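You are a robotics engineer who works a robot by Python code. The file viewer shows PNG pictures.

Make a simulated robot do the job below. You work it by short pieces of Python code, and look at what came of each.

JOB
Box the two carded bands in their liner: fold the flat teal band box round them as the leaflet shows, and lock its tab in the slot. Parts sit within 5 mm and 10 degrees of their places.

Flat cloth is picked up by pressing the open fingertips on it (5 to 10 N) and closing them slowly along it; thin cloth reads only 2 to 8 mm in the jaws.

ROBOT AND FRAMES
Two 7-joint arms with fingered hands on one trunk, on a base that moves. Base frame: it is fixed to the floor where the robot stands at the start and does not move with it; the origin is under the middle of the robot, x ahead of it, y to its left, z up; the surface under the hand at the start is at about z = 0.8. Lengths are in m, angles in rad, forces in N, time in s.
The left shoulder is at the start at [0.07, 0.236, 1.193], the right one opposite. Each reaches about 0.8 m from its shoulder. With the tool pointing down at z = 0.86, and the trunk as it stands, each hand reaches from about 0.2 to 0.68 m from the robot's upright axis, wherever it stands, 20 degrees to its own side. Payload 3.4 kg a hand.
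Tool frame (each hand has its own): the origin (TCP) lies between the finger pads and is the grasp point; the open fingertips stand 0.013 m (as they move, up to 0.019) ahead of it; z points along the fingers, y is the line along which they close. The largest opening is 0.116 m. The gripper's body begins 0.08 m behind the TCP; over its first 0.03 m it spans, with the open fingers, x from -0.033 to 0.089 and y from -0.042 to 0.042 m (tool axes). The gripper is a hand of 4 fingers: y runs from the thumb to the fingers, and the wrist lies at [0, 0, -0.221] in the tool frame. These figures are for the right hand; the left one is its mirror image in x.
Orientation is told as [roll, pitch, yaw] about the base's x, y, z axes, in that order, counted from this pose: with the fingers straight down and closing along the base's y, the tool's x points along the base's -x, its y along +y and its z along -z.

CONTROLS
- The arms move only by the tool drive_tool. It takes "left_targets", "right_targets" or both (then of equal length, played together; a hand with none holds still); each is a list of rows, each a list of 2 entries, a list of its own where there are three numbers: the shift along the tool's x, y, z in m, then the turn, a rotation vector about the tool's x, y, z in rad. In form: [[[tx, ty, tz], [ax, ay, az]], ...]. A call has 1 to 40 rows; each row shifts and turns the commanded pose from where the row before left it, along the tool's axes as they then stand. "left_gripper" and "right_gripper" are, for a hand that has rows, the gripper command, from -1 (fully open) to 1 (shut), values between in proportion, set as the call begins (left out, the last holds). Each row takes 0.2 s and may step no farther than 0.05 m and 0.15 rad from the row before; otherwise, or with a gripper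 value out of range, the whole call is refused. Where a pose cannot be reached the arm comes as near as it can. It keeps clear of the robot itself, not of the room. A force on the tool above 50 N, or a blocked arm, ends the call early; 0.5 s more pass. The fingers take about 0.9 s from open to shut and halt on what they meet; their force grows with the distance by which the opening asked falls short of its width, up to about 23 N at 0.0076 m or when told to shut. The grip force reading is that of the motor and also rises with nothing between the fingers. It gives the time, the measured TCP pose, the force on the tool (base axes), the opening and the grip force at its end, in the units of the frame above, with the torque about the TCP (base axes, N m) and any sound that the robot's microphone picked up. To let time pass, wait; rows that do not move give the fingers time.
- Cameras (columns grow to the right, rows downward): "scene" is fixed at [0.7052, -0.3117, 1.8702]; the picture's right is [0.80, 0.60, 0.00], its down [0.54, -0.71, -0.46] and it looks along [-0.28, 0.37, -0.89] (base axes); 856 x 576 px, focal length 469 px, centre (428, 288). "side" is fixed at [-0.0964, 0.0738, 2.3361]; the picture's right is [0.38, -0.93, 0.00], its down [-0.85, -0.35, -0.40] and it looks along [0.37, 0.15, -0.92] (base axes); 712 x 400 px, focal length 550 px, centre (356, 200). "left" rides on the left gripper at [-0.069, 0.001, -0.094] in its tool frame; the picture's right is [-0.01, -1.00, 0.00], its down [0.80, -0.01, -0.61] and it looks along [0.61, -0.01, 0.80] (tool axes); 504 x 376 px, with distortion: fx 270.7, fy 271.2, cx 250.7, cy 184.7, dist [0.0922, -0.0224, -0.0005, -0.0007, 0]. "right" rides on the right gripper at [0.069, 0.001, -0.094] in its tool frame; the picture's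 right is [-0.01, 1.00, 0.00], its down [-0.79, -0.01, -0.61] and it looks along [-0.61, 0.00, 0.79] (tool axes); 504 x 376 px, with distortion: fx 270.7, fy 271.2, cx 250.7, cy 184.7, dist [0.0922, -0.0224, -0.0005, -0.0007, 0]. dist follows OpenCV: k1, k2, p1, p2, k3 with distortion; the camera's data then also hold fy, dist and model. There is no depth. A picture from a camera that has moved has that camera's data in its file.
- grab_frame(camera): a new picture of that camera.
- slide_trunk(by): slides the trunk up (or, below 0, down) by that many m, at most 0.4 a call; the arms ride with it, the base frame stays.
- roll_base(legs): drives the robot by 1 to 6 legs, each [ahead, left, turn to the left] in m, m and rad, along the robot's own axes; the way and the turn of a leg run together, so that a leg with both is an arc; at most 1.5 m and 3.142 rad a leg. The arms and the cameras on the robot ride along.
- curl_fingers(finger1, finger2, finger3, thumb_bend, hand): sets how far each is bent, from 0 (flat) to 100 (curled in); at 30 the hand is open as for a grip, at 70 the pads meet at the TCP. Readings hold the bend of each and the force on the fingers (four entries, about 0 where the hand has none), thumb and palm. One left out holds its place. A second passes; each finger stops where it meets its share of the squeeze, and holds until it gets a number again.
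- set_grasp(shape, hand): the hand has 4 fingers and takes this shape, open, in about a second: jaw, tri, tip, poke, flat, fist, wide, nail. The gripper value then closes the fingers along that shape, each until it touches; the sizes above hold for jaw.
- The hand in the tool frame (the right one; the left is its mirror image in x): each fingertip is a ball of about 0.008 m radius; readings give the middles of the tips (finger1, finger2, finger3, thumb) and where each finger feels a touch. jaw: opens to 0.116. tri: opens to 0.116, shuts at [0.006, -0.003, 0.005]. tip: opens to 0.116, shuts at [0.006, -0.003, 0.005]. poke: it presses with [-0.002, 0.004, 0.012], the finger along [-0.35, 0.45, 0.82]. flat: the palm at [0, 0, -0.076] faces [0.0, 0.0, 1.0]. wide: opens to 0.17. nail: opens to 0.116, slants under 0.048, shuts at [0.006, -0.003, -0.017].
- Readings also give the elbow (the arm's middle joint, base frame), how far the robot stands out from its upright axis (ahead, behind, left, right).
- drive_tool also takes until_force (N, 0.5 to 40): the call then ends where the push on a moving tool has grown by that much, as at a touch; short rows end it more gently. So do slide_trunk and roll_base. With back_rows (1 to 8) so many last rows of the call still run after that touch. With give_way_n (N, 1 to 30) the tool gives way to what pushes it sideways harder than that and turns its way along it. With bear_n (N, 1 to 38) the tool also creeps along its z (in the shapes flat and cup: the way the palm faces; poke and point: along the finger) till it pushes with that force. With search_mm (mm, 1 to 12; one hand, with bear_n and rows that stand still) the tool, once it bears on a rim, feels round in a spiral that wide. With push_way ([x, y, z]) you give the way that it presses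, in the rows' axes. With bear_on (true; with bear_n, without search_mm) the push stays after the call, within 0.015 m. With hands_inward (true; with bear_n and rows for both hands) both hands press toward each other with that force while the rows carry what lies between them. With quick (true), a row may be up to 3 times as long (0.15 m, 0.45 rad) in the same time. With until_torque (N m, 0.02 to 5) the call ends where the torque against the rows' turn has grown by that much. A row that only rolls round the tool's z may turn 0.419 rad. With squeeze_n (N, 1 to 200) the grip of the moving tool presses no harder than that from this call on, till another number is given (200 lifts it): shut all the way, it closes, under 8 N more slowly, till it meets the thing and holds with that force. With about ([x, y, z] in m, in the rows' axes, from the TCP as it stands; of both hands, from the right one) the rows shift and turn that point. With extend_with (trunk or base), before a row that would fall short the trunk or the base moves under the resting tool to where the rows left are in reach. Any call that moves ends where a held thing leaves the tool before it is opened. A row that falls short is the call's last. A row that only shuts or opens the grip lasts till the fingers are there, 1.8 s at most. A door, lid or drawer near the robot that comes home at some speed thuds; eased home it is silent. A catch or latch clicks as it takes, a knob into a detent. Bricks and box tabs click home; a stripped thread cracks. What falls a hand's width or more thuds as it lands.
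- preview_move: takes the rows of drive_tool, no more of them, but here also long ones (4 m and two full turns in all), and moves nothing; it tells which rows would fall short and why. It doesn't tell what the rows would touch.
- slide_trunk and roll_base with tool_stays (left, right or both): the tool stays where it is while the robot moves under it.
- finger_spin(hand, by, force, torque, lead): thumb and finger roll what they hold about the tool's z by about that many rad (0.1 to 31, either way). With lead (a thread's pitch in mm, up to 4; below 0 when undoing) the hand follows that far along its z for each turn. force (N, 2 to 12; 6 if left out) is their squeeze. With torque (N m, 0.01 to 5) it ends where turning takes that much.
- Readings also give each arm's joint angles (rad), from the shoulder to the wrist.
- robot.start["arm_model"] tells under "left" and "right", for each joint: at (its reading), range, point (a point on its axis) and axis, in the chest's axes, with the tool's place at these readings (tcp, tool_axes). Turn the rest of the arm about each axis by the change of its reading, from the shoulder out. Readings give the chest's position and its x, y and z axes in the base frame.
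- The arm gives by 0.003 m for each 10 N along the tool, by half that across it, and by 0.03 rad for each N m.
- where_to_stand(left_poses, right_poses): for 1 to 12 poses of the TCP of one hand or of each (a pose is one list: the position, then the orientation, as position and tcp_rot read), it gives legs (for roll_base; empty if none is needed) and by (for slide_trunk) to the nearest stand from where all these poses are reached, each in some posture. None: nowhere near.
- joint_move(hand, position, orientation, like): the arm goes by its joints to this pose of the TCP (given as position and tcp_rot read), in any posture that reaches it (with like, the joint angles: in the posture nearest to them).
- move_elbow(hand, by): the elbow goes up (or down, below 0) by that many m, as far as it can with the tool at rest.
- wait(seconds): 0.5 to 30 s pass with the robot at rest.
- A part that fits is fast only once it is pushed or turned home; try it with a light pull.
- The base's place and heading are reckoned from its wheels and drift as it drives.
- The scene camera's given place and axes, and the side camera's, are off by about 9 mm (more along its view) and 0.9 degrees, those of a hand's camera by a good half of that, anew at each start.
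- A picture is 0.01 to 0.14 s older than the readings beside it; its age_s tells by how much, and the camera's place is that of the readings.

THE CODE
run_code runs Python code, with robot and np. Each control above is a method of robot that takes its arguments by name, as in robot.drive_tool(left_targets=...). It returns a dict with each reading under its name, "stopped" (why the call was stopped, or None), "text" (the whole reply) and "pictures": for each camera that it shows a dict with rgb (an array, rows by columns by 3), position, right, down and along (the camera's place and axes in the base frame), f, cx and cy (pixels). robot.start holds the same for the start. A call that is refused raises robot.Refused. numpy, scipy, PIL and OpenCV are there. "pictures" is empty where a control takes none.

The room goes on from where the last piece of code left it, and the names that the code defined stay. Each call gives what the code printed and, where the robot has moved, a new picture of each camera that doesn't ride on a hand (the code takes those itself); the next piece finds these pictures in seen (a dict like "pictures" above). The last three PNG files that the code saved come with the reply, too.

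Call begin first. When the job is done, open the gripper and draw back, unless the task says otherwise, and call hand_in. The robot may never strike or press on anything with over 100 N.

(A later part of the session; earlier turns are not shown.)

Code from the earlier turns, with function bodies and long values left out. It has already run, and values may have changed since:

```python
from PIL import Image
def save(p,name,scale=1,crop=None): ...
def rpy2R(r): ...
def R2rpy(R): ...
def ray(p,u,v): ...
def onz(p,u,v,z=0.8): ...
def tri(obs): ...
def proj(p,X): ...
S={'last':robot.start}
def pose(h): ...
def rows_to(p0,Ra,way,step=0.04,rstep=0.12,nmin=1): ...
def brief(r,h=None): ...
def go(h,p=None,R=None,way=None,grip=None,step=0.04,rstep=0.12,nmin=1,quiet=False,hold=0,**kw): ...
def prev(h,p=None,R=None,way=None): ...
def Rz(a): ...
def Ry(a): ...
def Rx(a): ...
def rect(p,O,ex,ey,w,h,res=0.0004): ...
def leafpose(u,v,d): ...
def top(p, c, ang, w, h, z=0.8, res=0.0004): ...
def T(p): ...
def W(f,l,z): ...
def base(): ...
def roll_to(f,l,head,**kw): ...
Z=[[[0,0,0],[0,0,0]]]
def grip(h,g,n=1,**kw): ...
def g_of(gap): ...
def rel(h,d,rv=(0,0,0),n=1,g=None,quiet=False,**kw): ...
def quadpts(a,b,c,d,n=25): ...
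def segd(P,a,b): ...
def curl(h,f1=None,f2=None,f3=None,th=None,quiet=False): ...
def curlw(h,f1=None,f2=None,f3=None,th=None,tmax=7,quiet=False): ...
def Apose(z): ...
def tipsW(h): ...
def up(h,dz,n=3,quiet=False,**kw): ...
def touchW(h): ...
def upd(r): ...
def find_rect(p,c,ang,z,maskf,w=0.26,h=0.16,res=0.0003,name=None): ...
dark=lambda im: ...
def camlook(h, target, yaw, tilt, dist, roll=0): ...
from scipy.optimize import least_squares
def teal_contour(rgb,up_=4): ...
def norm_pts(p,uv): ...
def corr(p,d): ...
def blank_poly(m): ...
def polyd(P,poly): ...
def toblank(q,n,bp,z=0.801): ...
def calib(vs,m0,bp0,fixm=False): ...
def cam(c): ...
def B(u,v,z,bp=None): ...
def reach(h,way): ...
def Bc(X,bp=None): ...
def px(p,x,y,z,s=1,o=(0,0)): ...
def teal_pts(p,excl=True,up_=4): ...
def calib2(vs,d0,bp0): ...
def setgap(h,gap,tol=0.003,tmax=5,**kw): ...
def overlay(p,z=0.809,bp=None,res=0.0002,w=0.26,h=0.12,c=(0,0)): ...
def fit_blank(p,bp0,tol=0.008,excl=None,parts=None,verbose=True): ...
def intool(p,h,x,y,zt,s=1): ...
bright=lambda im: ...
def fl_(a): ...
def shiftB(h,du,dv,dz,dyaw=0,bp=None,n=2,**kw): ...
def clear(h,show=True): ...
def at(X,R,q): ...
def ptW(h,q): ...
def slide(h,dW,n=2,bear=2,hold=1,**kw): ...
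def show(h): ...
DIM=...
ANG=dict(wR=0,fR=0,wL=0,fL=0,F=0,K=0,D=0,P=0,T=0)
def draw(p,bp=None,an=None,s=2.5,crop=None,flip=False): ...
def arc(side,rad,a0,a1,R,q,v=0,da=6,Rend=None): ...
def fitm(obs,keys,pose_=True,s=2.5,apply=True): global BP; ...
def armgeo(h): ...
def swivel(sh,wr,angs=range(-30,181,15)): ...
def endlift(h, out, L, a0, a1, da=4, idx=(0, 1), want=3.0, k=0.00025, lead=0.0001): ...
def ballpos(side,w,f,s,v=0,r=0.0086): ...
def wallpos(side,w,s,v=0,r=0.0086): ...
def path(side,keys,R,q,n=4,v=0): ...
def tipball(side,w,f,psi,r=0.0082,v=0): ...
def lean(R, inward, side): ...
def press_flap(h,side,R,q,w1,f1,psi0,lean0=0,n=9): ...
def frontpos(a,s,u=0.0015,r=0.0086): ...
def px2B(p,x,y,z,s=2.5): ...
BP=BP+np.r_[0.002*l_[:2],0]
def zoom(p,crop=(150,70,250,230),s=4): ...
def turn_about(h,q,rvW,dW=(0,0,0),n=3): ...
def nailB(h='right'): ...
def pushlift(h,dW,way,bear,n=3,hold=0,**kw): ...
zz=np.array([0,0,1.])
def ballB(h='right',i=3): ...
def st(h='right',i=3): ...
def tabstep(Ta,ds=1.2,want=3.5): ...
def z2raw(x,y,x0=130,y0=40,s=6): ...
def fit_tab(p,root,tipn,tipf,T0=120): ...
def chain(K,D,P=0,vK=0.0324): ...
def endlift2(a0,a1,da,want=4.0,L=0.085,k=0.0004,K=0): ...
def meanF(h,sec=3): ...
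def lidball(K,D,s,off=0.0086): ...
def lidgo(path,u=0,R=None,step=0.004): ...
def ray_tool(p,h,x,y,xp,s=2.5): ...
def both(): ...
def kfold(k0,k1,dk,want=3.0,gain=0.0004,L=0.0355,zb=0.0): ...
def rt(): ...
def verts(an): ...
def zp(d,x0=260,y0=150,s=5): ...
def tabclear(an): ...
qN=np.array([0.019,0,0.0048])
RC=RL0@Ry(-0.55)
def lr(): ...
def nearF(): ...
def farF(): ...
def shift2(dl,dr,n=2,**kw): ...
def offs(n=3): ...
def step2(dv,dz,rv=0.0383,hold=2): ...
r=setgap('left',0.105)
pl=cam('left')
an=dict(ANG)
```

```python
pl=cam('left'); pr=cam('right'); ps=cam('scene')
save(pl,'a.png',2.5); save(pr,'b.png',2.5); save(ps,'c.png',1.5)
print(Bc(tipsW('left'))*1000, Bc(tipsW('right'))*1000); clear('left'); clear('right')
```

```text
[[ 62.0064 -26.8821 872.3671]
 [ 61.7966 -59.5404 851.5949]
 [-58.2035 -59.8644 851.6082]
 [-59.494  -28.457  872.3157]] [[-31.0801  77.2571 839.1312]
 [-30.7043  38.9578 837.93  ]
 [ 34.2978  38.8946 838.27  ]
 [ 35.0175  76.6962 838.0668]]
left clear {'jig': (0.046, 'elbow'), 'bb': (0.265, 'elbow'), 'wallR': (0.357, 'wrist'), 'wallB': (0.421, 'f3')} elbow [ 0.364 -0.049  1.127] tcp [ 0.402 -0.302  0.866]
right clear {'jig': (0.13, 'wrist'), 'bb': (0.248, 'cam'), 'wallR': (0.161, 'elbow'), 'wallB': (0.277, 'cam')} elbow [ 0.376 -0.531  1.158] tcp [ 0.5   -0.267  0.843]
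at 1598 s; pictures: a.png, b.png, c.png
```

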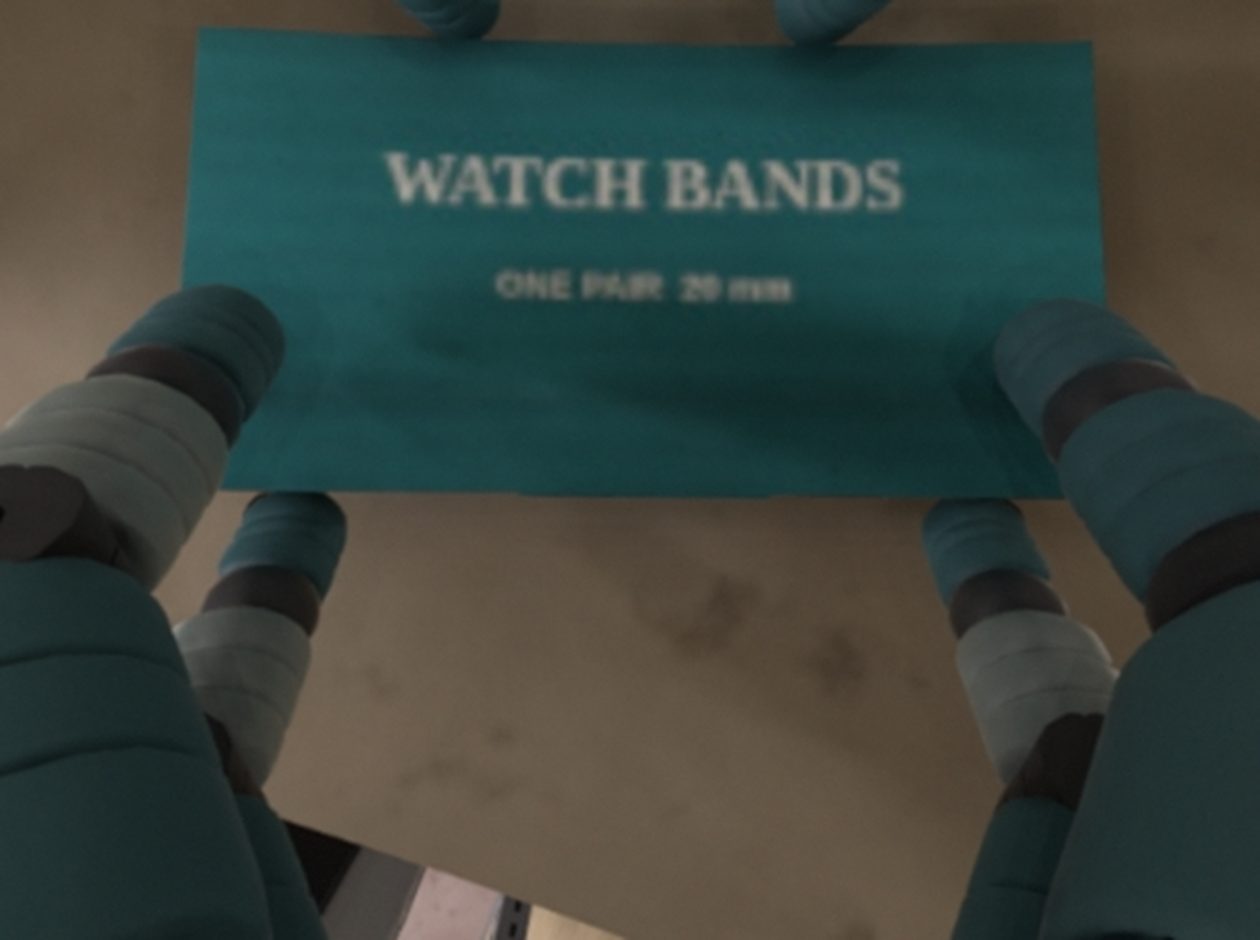

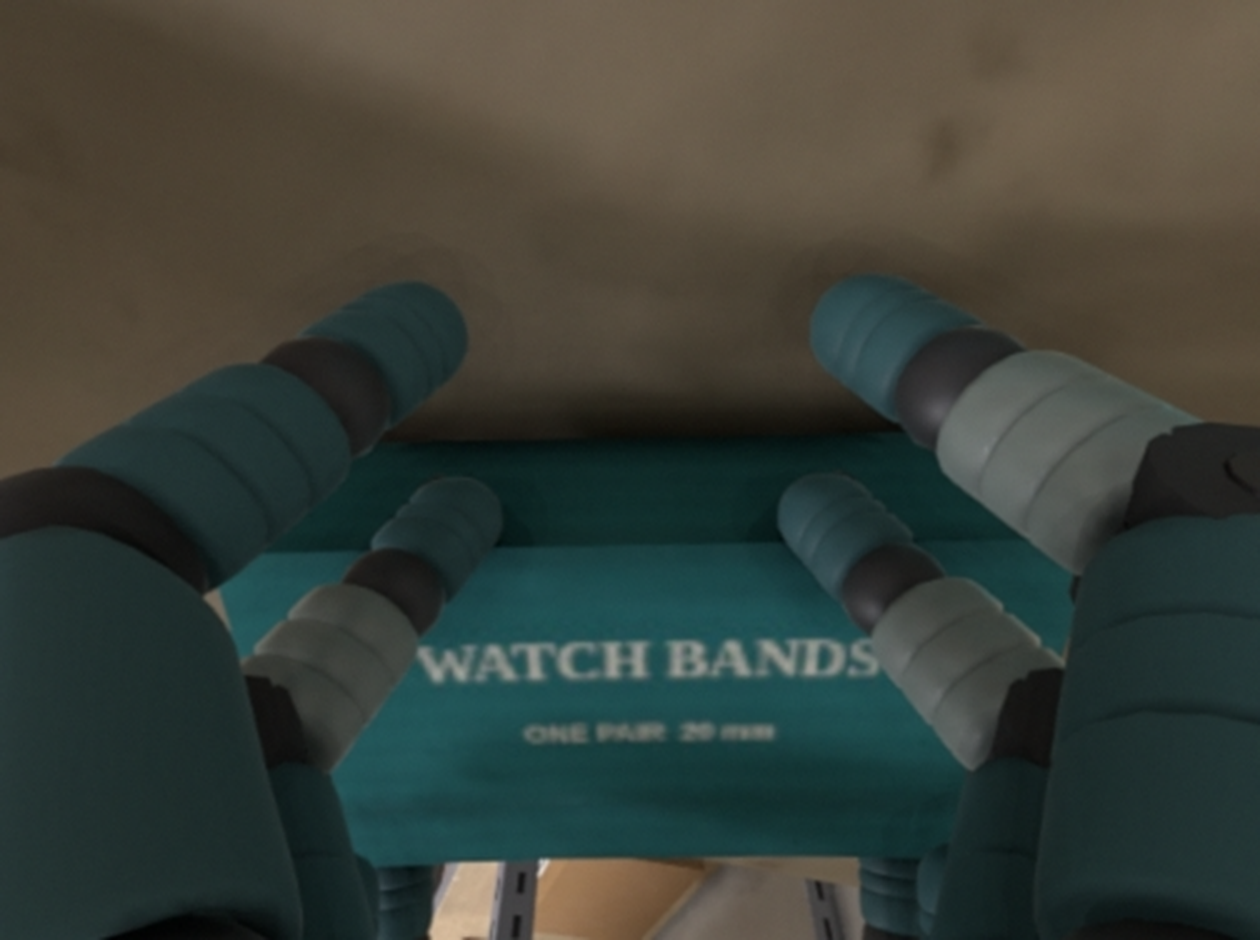

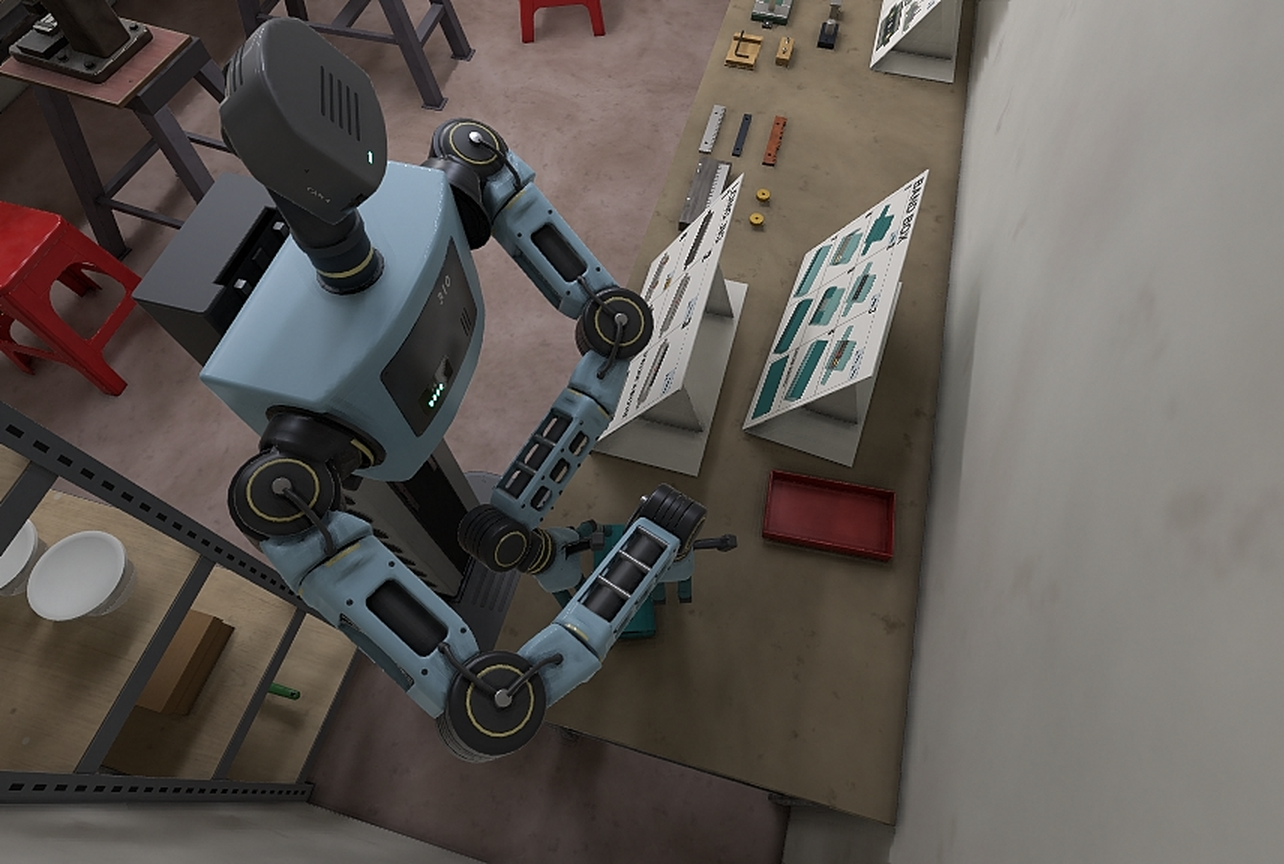

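```python
shift2((-2,2),(0,0)); lr()
shift2((0,10),(0,0),n=3); lr()
pl=cam('left'); pr=cam('right')
save(draw(pl),'a.png'); save(draw(pr),'b.png')
```

```text
L [-60.8, 53.4] F[0.0, 0.0] ff[0.0, 0.1, 0.0, 0.0] tNone | R [39.0, 38.1] F[0.5, 0.6] ff[0.0, 0.5, 0.1, 0.0] t[(1, [31.1, 36.9])] |   
L [-60.3, 64.0] F[-0.1, -0.2] ff[0.0, 0.0, 0.1, 0.0] tNone | R [38.8, 37.9] F[0.1, -0.2] ff[0.1, 0.2, 0.3, 0.0] t[(2, [31.2, 36.8])] |
at 1600 s; pictures: scene, side, a.png, b.png
```

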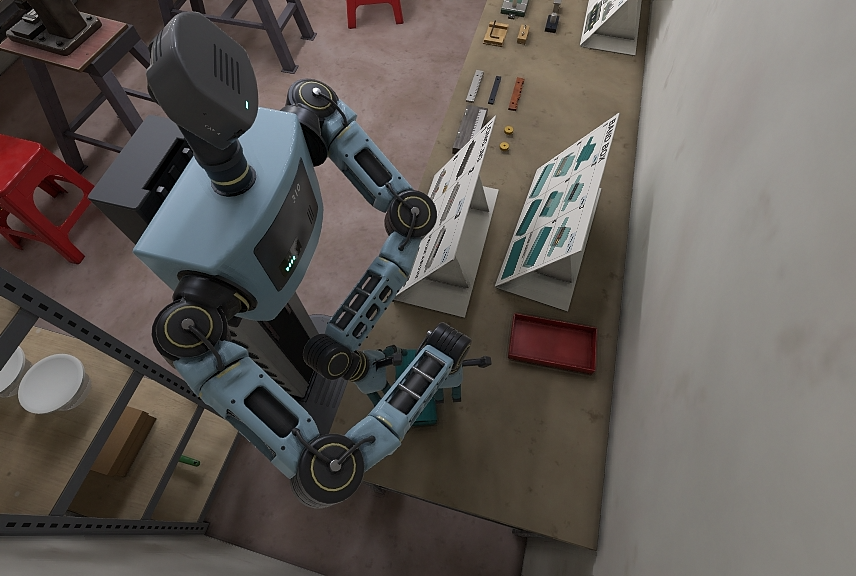

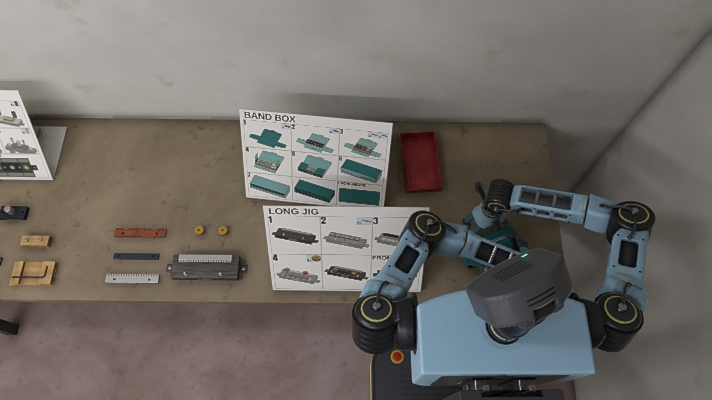

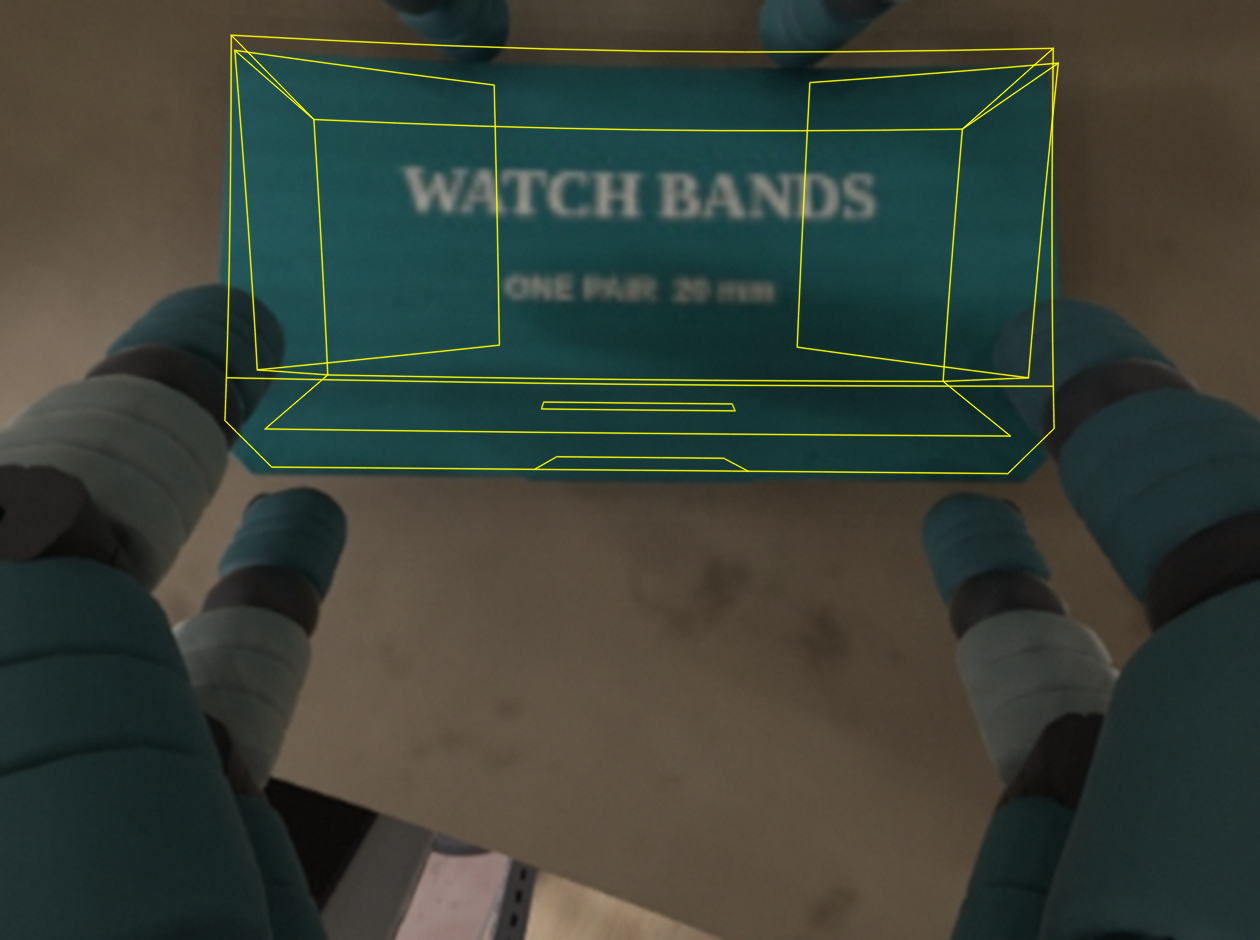

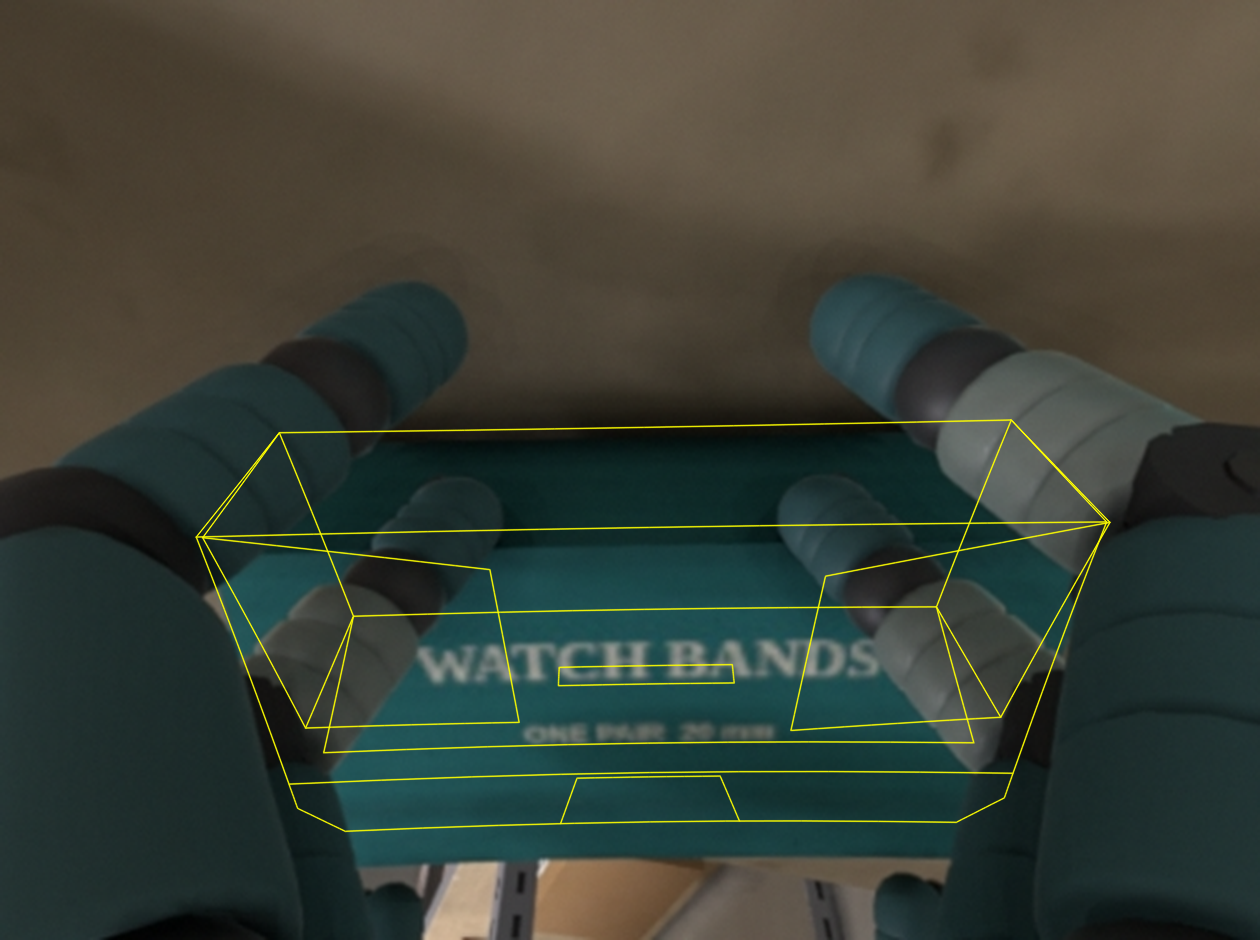

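```python
def br(p,s=2.5,g=0.55):
    im=np.array(Image.fromarray(p['rgb']).resize((int(504*s),int(376*s)),Image.LANCZOS)); return (255*(im/255)**g).astype('u1')
save(br(pl),'a.png'); save(br(pr),'b.png')
V=verts(ANG)
for k in ['KL','KR','PL','PR','chL','chR','DL','DR','tbL','tbR']: print(k,((proj(pl,B(*V[k]))[0]+0.5)*2.5-0.5).round(),((proj(pr,B(*V[k]))[0]+0.5)*2.5-0.5).round())
```

```text
KL [231.  35.] [196. 537.]
KR [1053.   48.] [1106.  521.]
PL [271. 467.] [345. 831.]
PR [1007.  473.] [956. 822.]
chL [224. 420.] [297. 808.]
chR [1054.  428.] [1004.  797.]
DL [226. 377.] [289. 784.]
DR [1053.  386.] [1013.  773.]
tbL [534. 469.] [560. 823.]
tbR [748. 471.] [739. 821.]
at 1600 s; pictures: a.png, b.png
```

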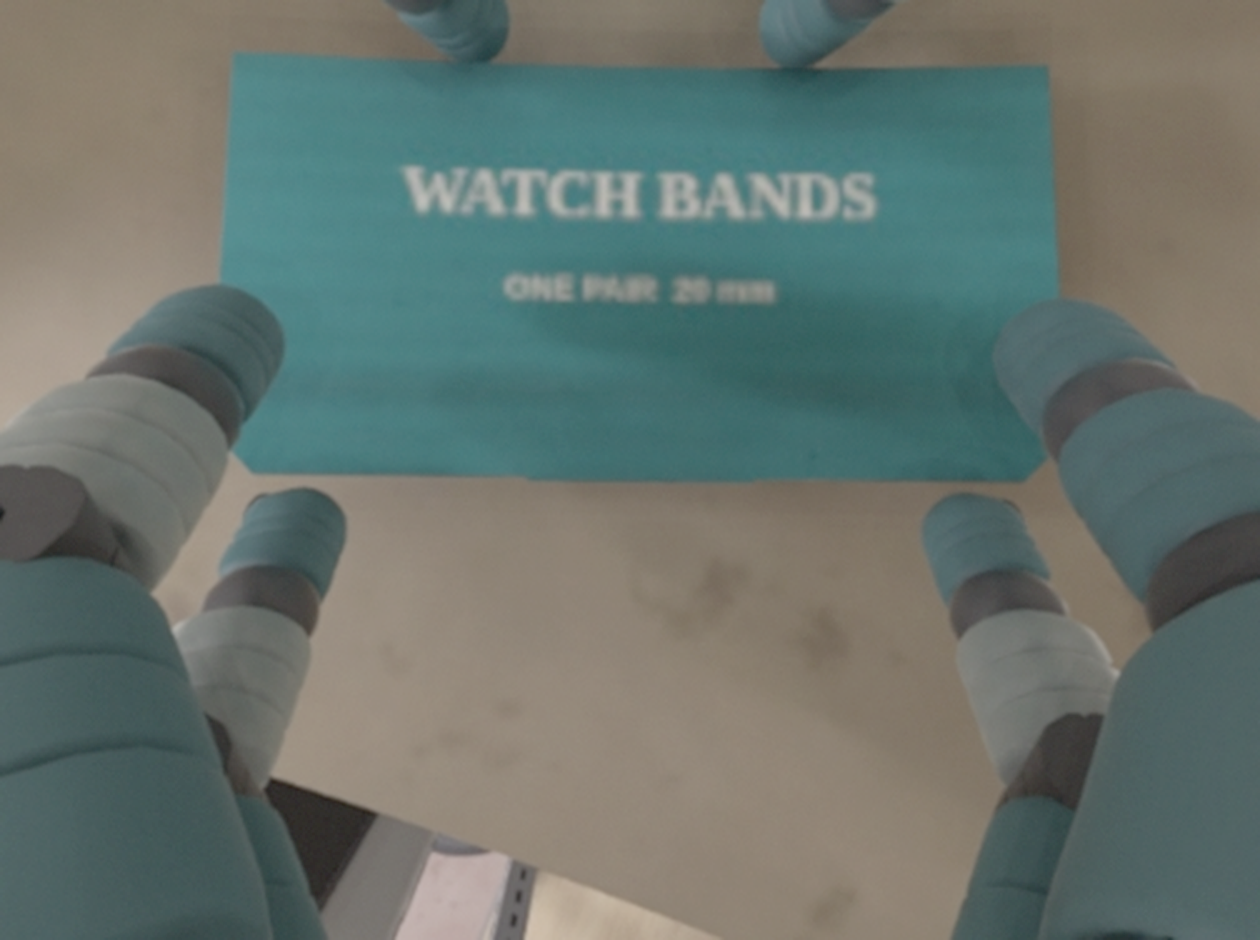

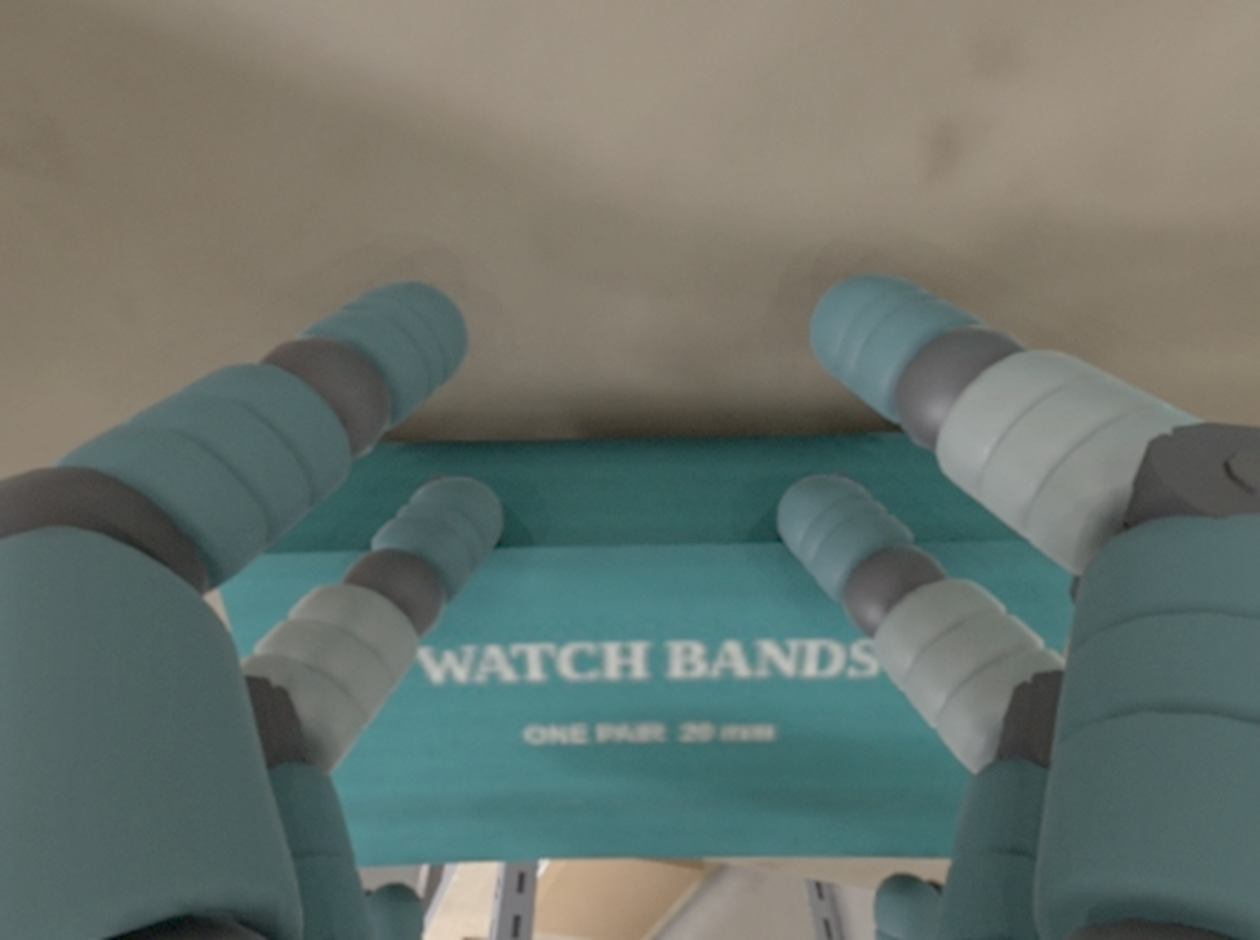

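```python
def px(p,X): return (proj(p,X)[0]+0.5)*2.5-0.5
def fit2(ptsL,linesR,keys,pl,pr,apply=False,prior=None):
    global BP
    def un(x):
        an=dict(ANG); an.update(dict(zip(keys,x[3:]))); return BP+x[:3]*[1e-3,1e-3,1e-2],an
    def res(x):
        bp,an=un(x); V=verts(an); out=[x[:3]*0.02]
        for k,q in ptsL.items(): out.append((px(pl,B(*V[k],bp))-q)/2.5)
        for k,y in linesR.items():
            X=np.array([0,0.0324+0.0006,0.8008]) if k=='base' else (V[k+'L']+V[k+'R'])/2
            out.append([(px(pr,B(*X,bp))[1]-y)/2.5])
        if prior:
            for k,(m,s) in prior.items(): out.append([(an[k]-m)/s])
        return np.concatenate(out)
    r=least_squares(res,np.concatenate([np.zeros(3),[ANG[k] for k in keys]])); bp,an=un(r.x)
    print('shift',(Bc(np.array([bp[0],bp[1],0]))[:2]*1000).round(1),round(bp[2]-BP[2],4),{k:round(float(an[k]),1) for k in keys},r.fun[3:].round(1))
    V=verts(an); print({k:((Bc(B(*((V[k+'L']+V[k+'R'])/2),bp))[1:]-[0,0.8])*1000).round(1).tolist() for k in ('K','D','P')})
    if apply: BP=bp; ANG.update(an)
ptsL={'KL':(235,53),'KR':(1047,68),'PL':(252,472),'PR':(1024,482)}
fit2(ptsL,{'base':436,'K':545,'P':860},['K','D'],pl,pr)
fit2(ptsL,{'base':436,'K':545,'P':860},['K','D','P'],pl,pr)
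fit2(ptsL,{},['D'],pl,pr)
```

```text
shift [ 0.2 -4.2] -0.0033 {'K': 86.6, 'D': 79.6} [-1.3 -1.1  1.3 -0.7 -1.1  2.3  1.1  2.1  0.1 -2.6 -1. ]
{'K': [30.3, 35.8], 'D': [-35.3, 52.0], 'P': [-52.2, 56.2]}
shift [ 0.2 -4.1] -0.0034 {'K': 87.9, 'D': 83.5, 'P': -27.1} [-1.2  0.4  1.2  0.8 -1.2  0.5  1.2  0.3 -0.  -1.4 -1.7]
{'K': [29.5, 35.9], 'D': [-37.2, 46.0], 'P': [-51.3, 56.2]}
shift [ 0.2 -2.8] -0.0033 {'D': 78.1} [-1.4 -1.8  1.5 -1.4 -0.3  1.9  0.3  1.7]
{'K': [30.5, 35.9], 'D': [-35.1, 51.5], 'P': [-52.1, 55.5]}
at 1600 s; pictures: none, as the robot has not moved
```

```python
BP=np.array([*B(0.0002,-0.0033,0)[:2],BP[2]-0.002]); ANG.update(K=88,D=78.5)
f_=np.array([np.cos(BP[2]),np.sin(BP[2]),0]); l_=np.array([-f_[1],f_[0],0])
lr()
shift2((3,0),(-0.5,2.5)); lr()
shift2((0,-2),(-1.5,0)); lr()
shift2((-0.5,-4),(0,0)); lr()
shift2((-0.7,-4),(0,0)); lr()
pl=cam('left'); pr=cam('right')
save(draw(pl),'a.png'); save(draw(pr),'b.png')
```

```text
L [-57.0, 64.0] F[-0.1, -0.2] ff[0.0, 0.0, 0.1, 0.0] tNone | R [42.1, 37.9] F[0.1, -0.2] ff[0.1, 0.2, 0.3, 0.0] t[(2, [34.4, 36.8])] |   
L [-53.3, 63.4] F[-0.1, 0.1] ff[0.0, 0.0, 0.0, 0.0] tNone | R [41.2, 39.2] F[-0.0, -0.8] ff[0.0, 0.3, 0.1, 0.1] t[(1, [35.5, 36.2])] |   
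L [-53.5, 60.9] F[0.2, -0.2] ff[0.1, 0.1, 0.1, 0.0] tNone | R [41.3, 39.8] F[0.2, 0.8] ff[0.1, 0.3, 0.3, 0.1] t[(1, [35.1, 35.7]), (2, [36.2, 36.2])] |   
L [-54.3, 57.5] F[-0.2, 0.0] ff[0.1, 0.0, 0.1, 0.0] tNone | R [40.7, 39.9] F[0.1, 0.0] ff[0.1, 0.2, 0.3, 0.0] tNone |   
L [-56.2, 54.4] F[-0.5, -0.1] ff[0.1, 0.1, 0.1, 0.0] tNone | R [40.7, 39.9] F[0.0, 0.1] ff[0.0, 0.1, 0.2, 0.0] tNone |
at 1603 s; pictures: scene, side, a.png, b.png
```

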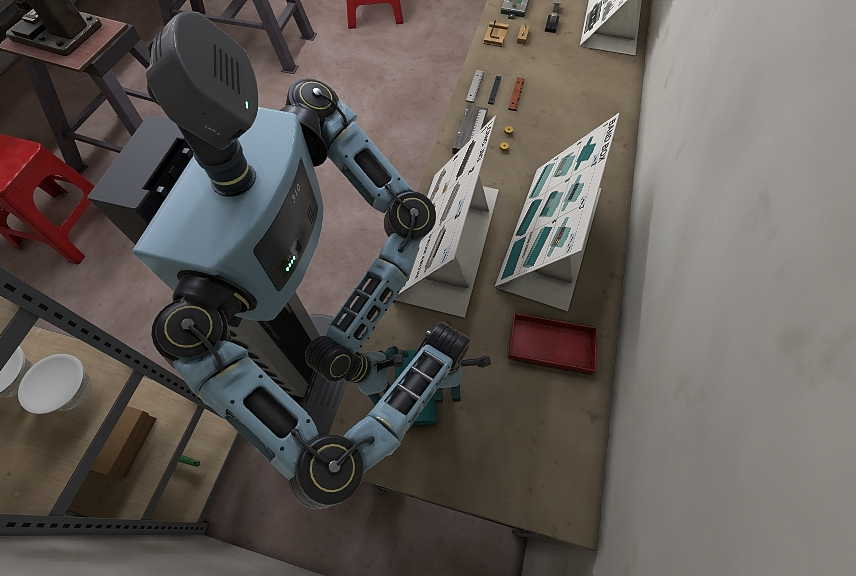

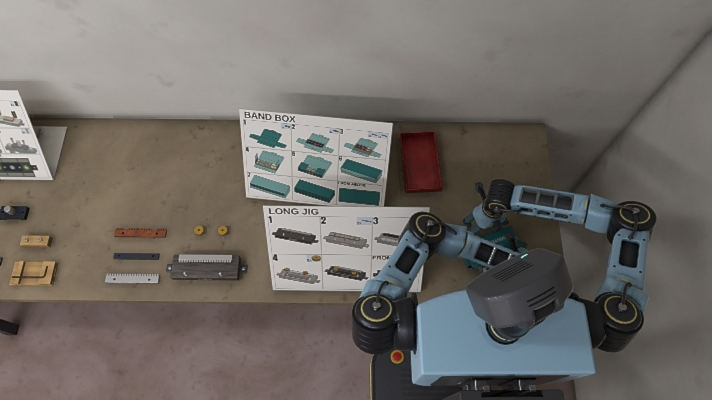

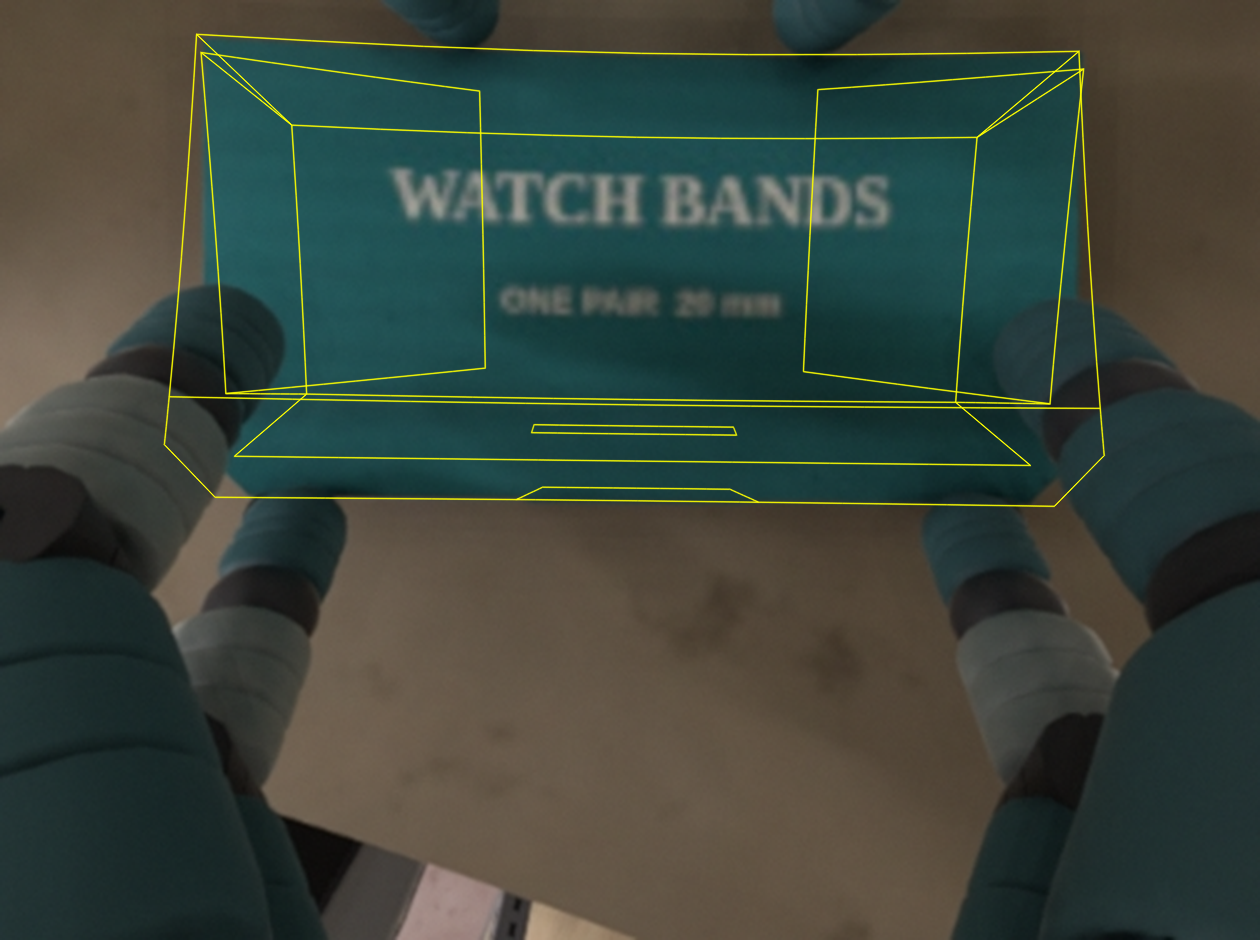

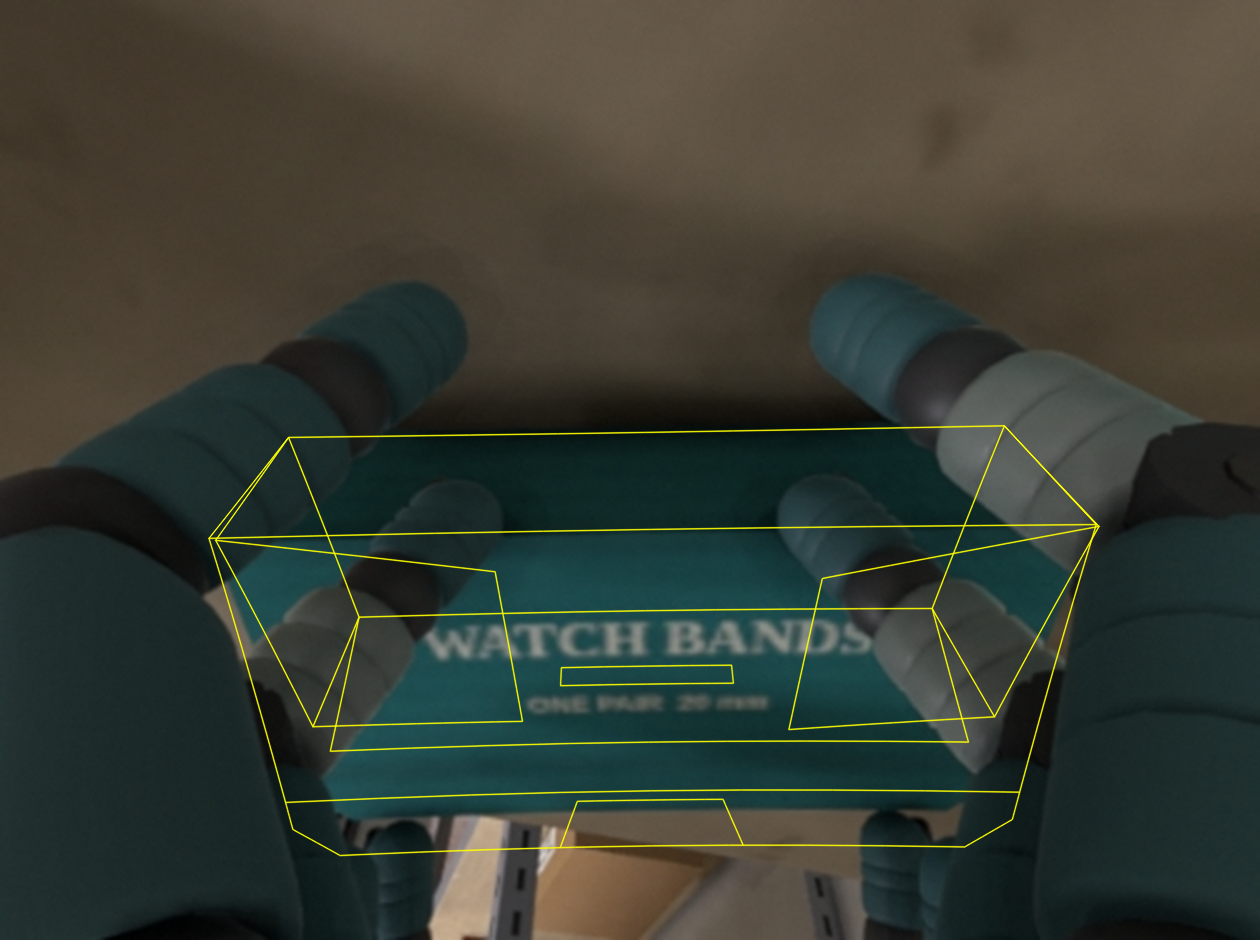

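```python
def ballB(h): return (Bc(tipsW(h))[[1,2]].mean(0)[1:]-[0,0.8])*1000
def st(dl,rt_=(39.8,40.0),hold=3,gr=0.5):
    e=np.array(rt_)-ballB('right'); dr=np.clip(e*gr,-0.8,0.6)
    a={}
    for h,d in (('left',dl),('right',dr)):
        p,R=pose(h); w=(d[0]*f_+d[1]*zz)*1e-3; a[h+'_targets']=[[list(map(float,R.T@w/2)),[0,0,0]]]*2+Z*hold
    r=upd(robot.drive_tool(**a)); F=np.array(r.get('left_mean force',r['left_contact_force'])); G=np.array(r.get('right_mean force',r['right_contact_force']))
    print('mF',np.round([F@f_,F[2]],1),np.round([G@f_,G[2]],1),end=' '); lr(); S['F']=np.array([F@f_,F[2]]); return r
st((0.3,-4)); st((0,-4)); st((0,-2)); st((0,-2))
pl=cam('left'); pr=cam('right')
ANG.update(K=89.5,D=90.5)
save(draw(pl),'a.png'); save(draw(pr),'b.png')
```

```text
mF [0.5 0.3] [0.4 0. ] L [-55.3, 49.1] F[-1.1, -0.4] ff[0.1, 0.0, 0.1, 0.0] tNone | R [40.7, 39.9] F[1.3, -0.2] ff[0.0, 0.2, 0.2, 0.1] tNone |   
mF [-0.1 -0.2] [0.6 1.4] L [-53.5, 45.7] F[-0.7, 1.0] ff[0.0, 0.0, 0.1, 0.0] tNone | R [39.7, 39.4] F[1.3, 1.5] ff[0.0, 0.8, 0.8, 0.0] t[(1, [34.7, 35.1]), (2, [34.1, 35.5])] |   
mF [0.2 0.3] [1.  0.6] L [-54.3, 43.7] F[-0.2, 0.7] ff[0.1, 0.1, 0.1, 0.0] tNone | R [39.6, 39.9] F[0.9, 0.9] ff[0.1, 0.5, 0.5, 0.0] t[(1, [33.6, 35.8]), (2, [33.5, 35.3])] |   
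mF [0.  0.6] [0.5 0.4] L [-54.3, 42.9] F[-0.4, 1.1] ff[0.0, 0.3, 0.1, 0.1] tNone | R [38.7, 40.3] F[1.1, 0.8] ff[0.0, 0.7, 0.2, 0.0] t[(1, [32.7, 35.4])] |
at 1608 s; pictures: scene, side, a.png, b.png
```

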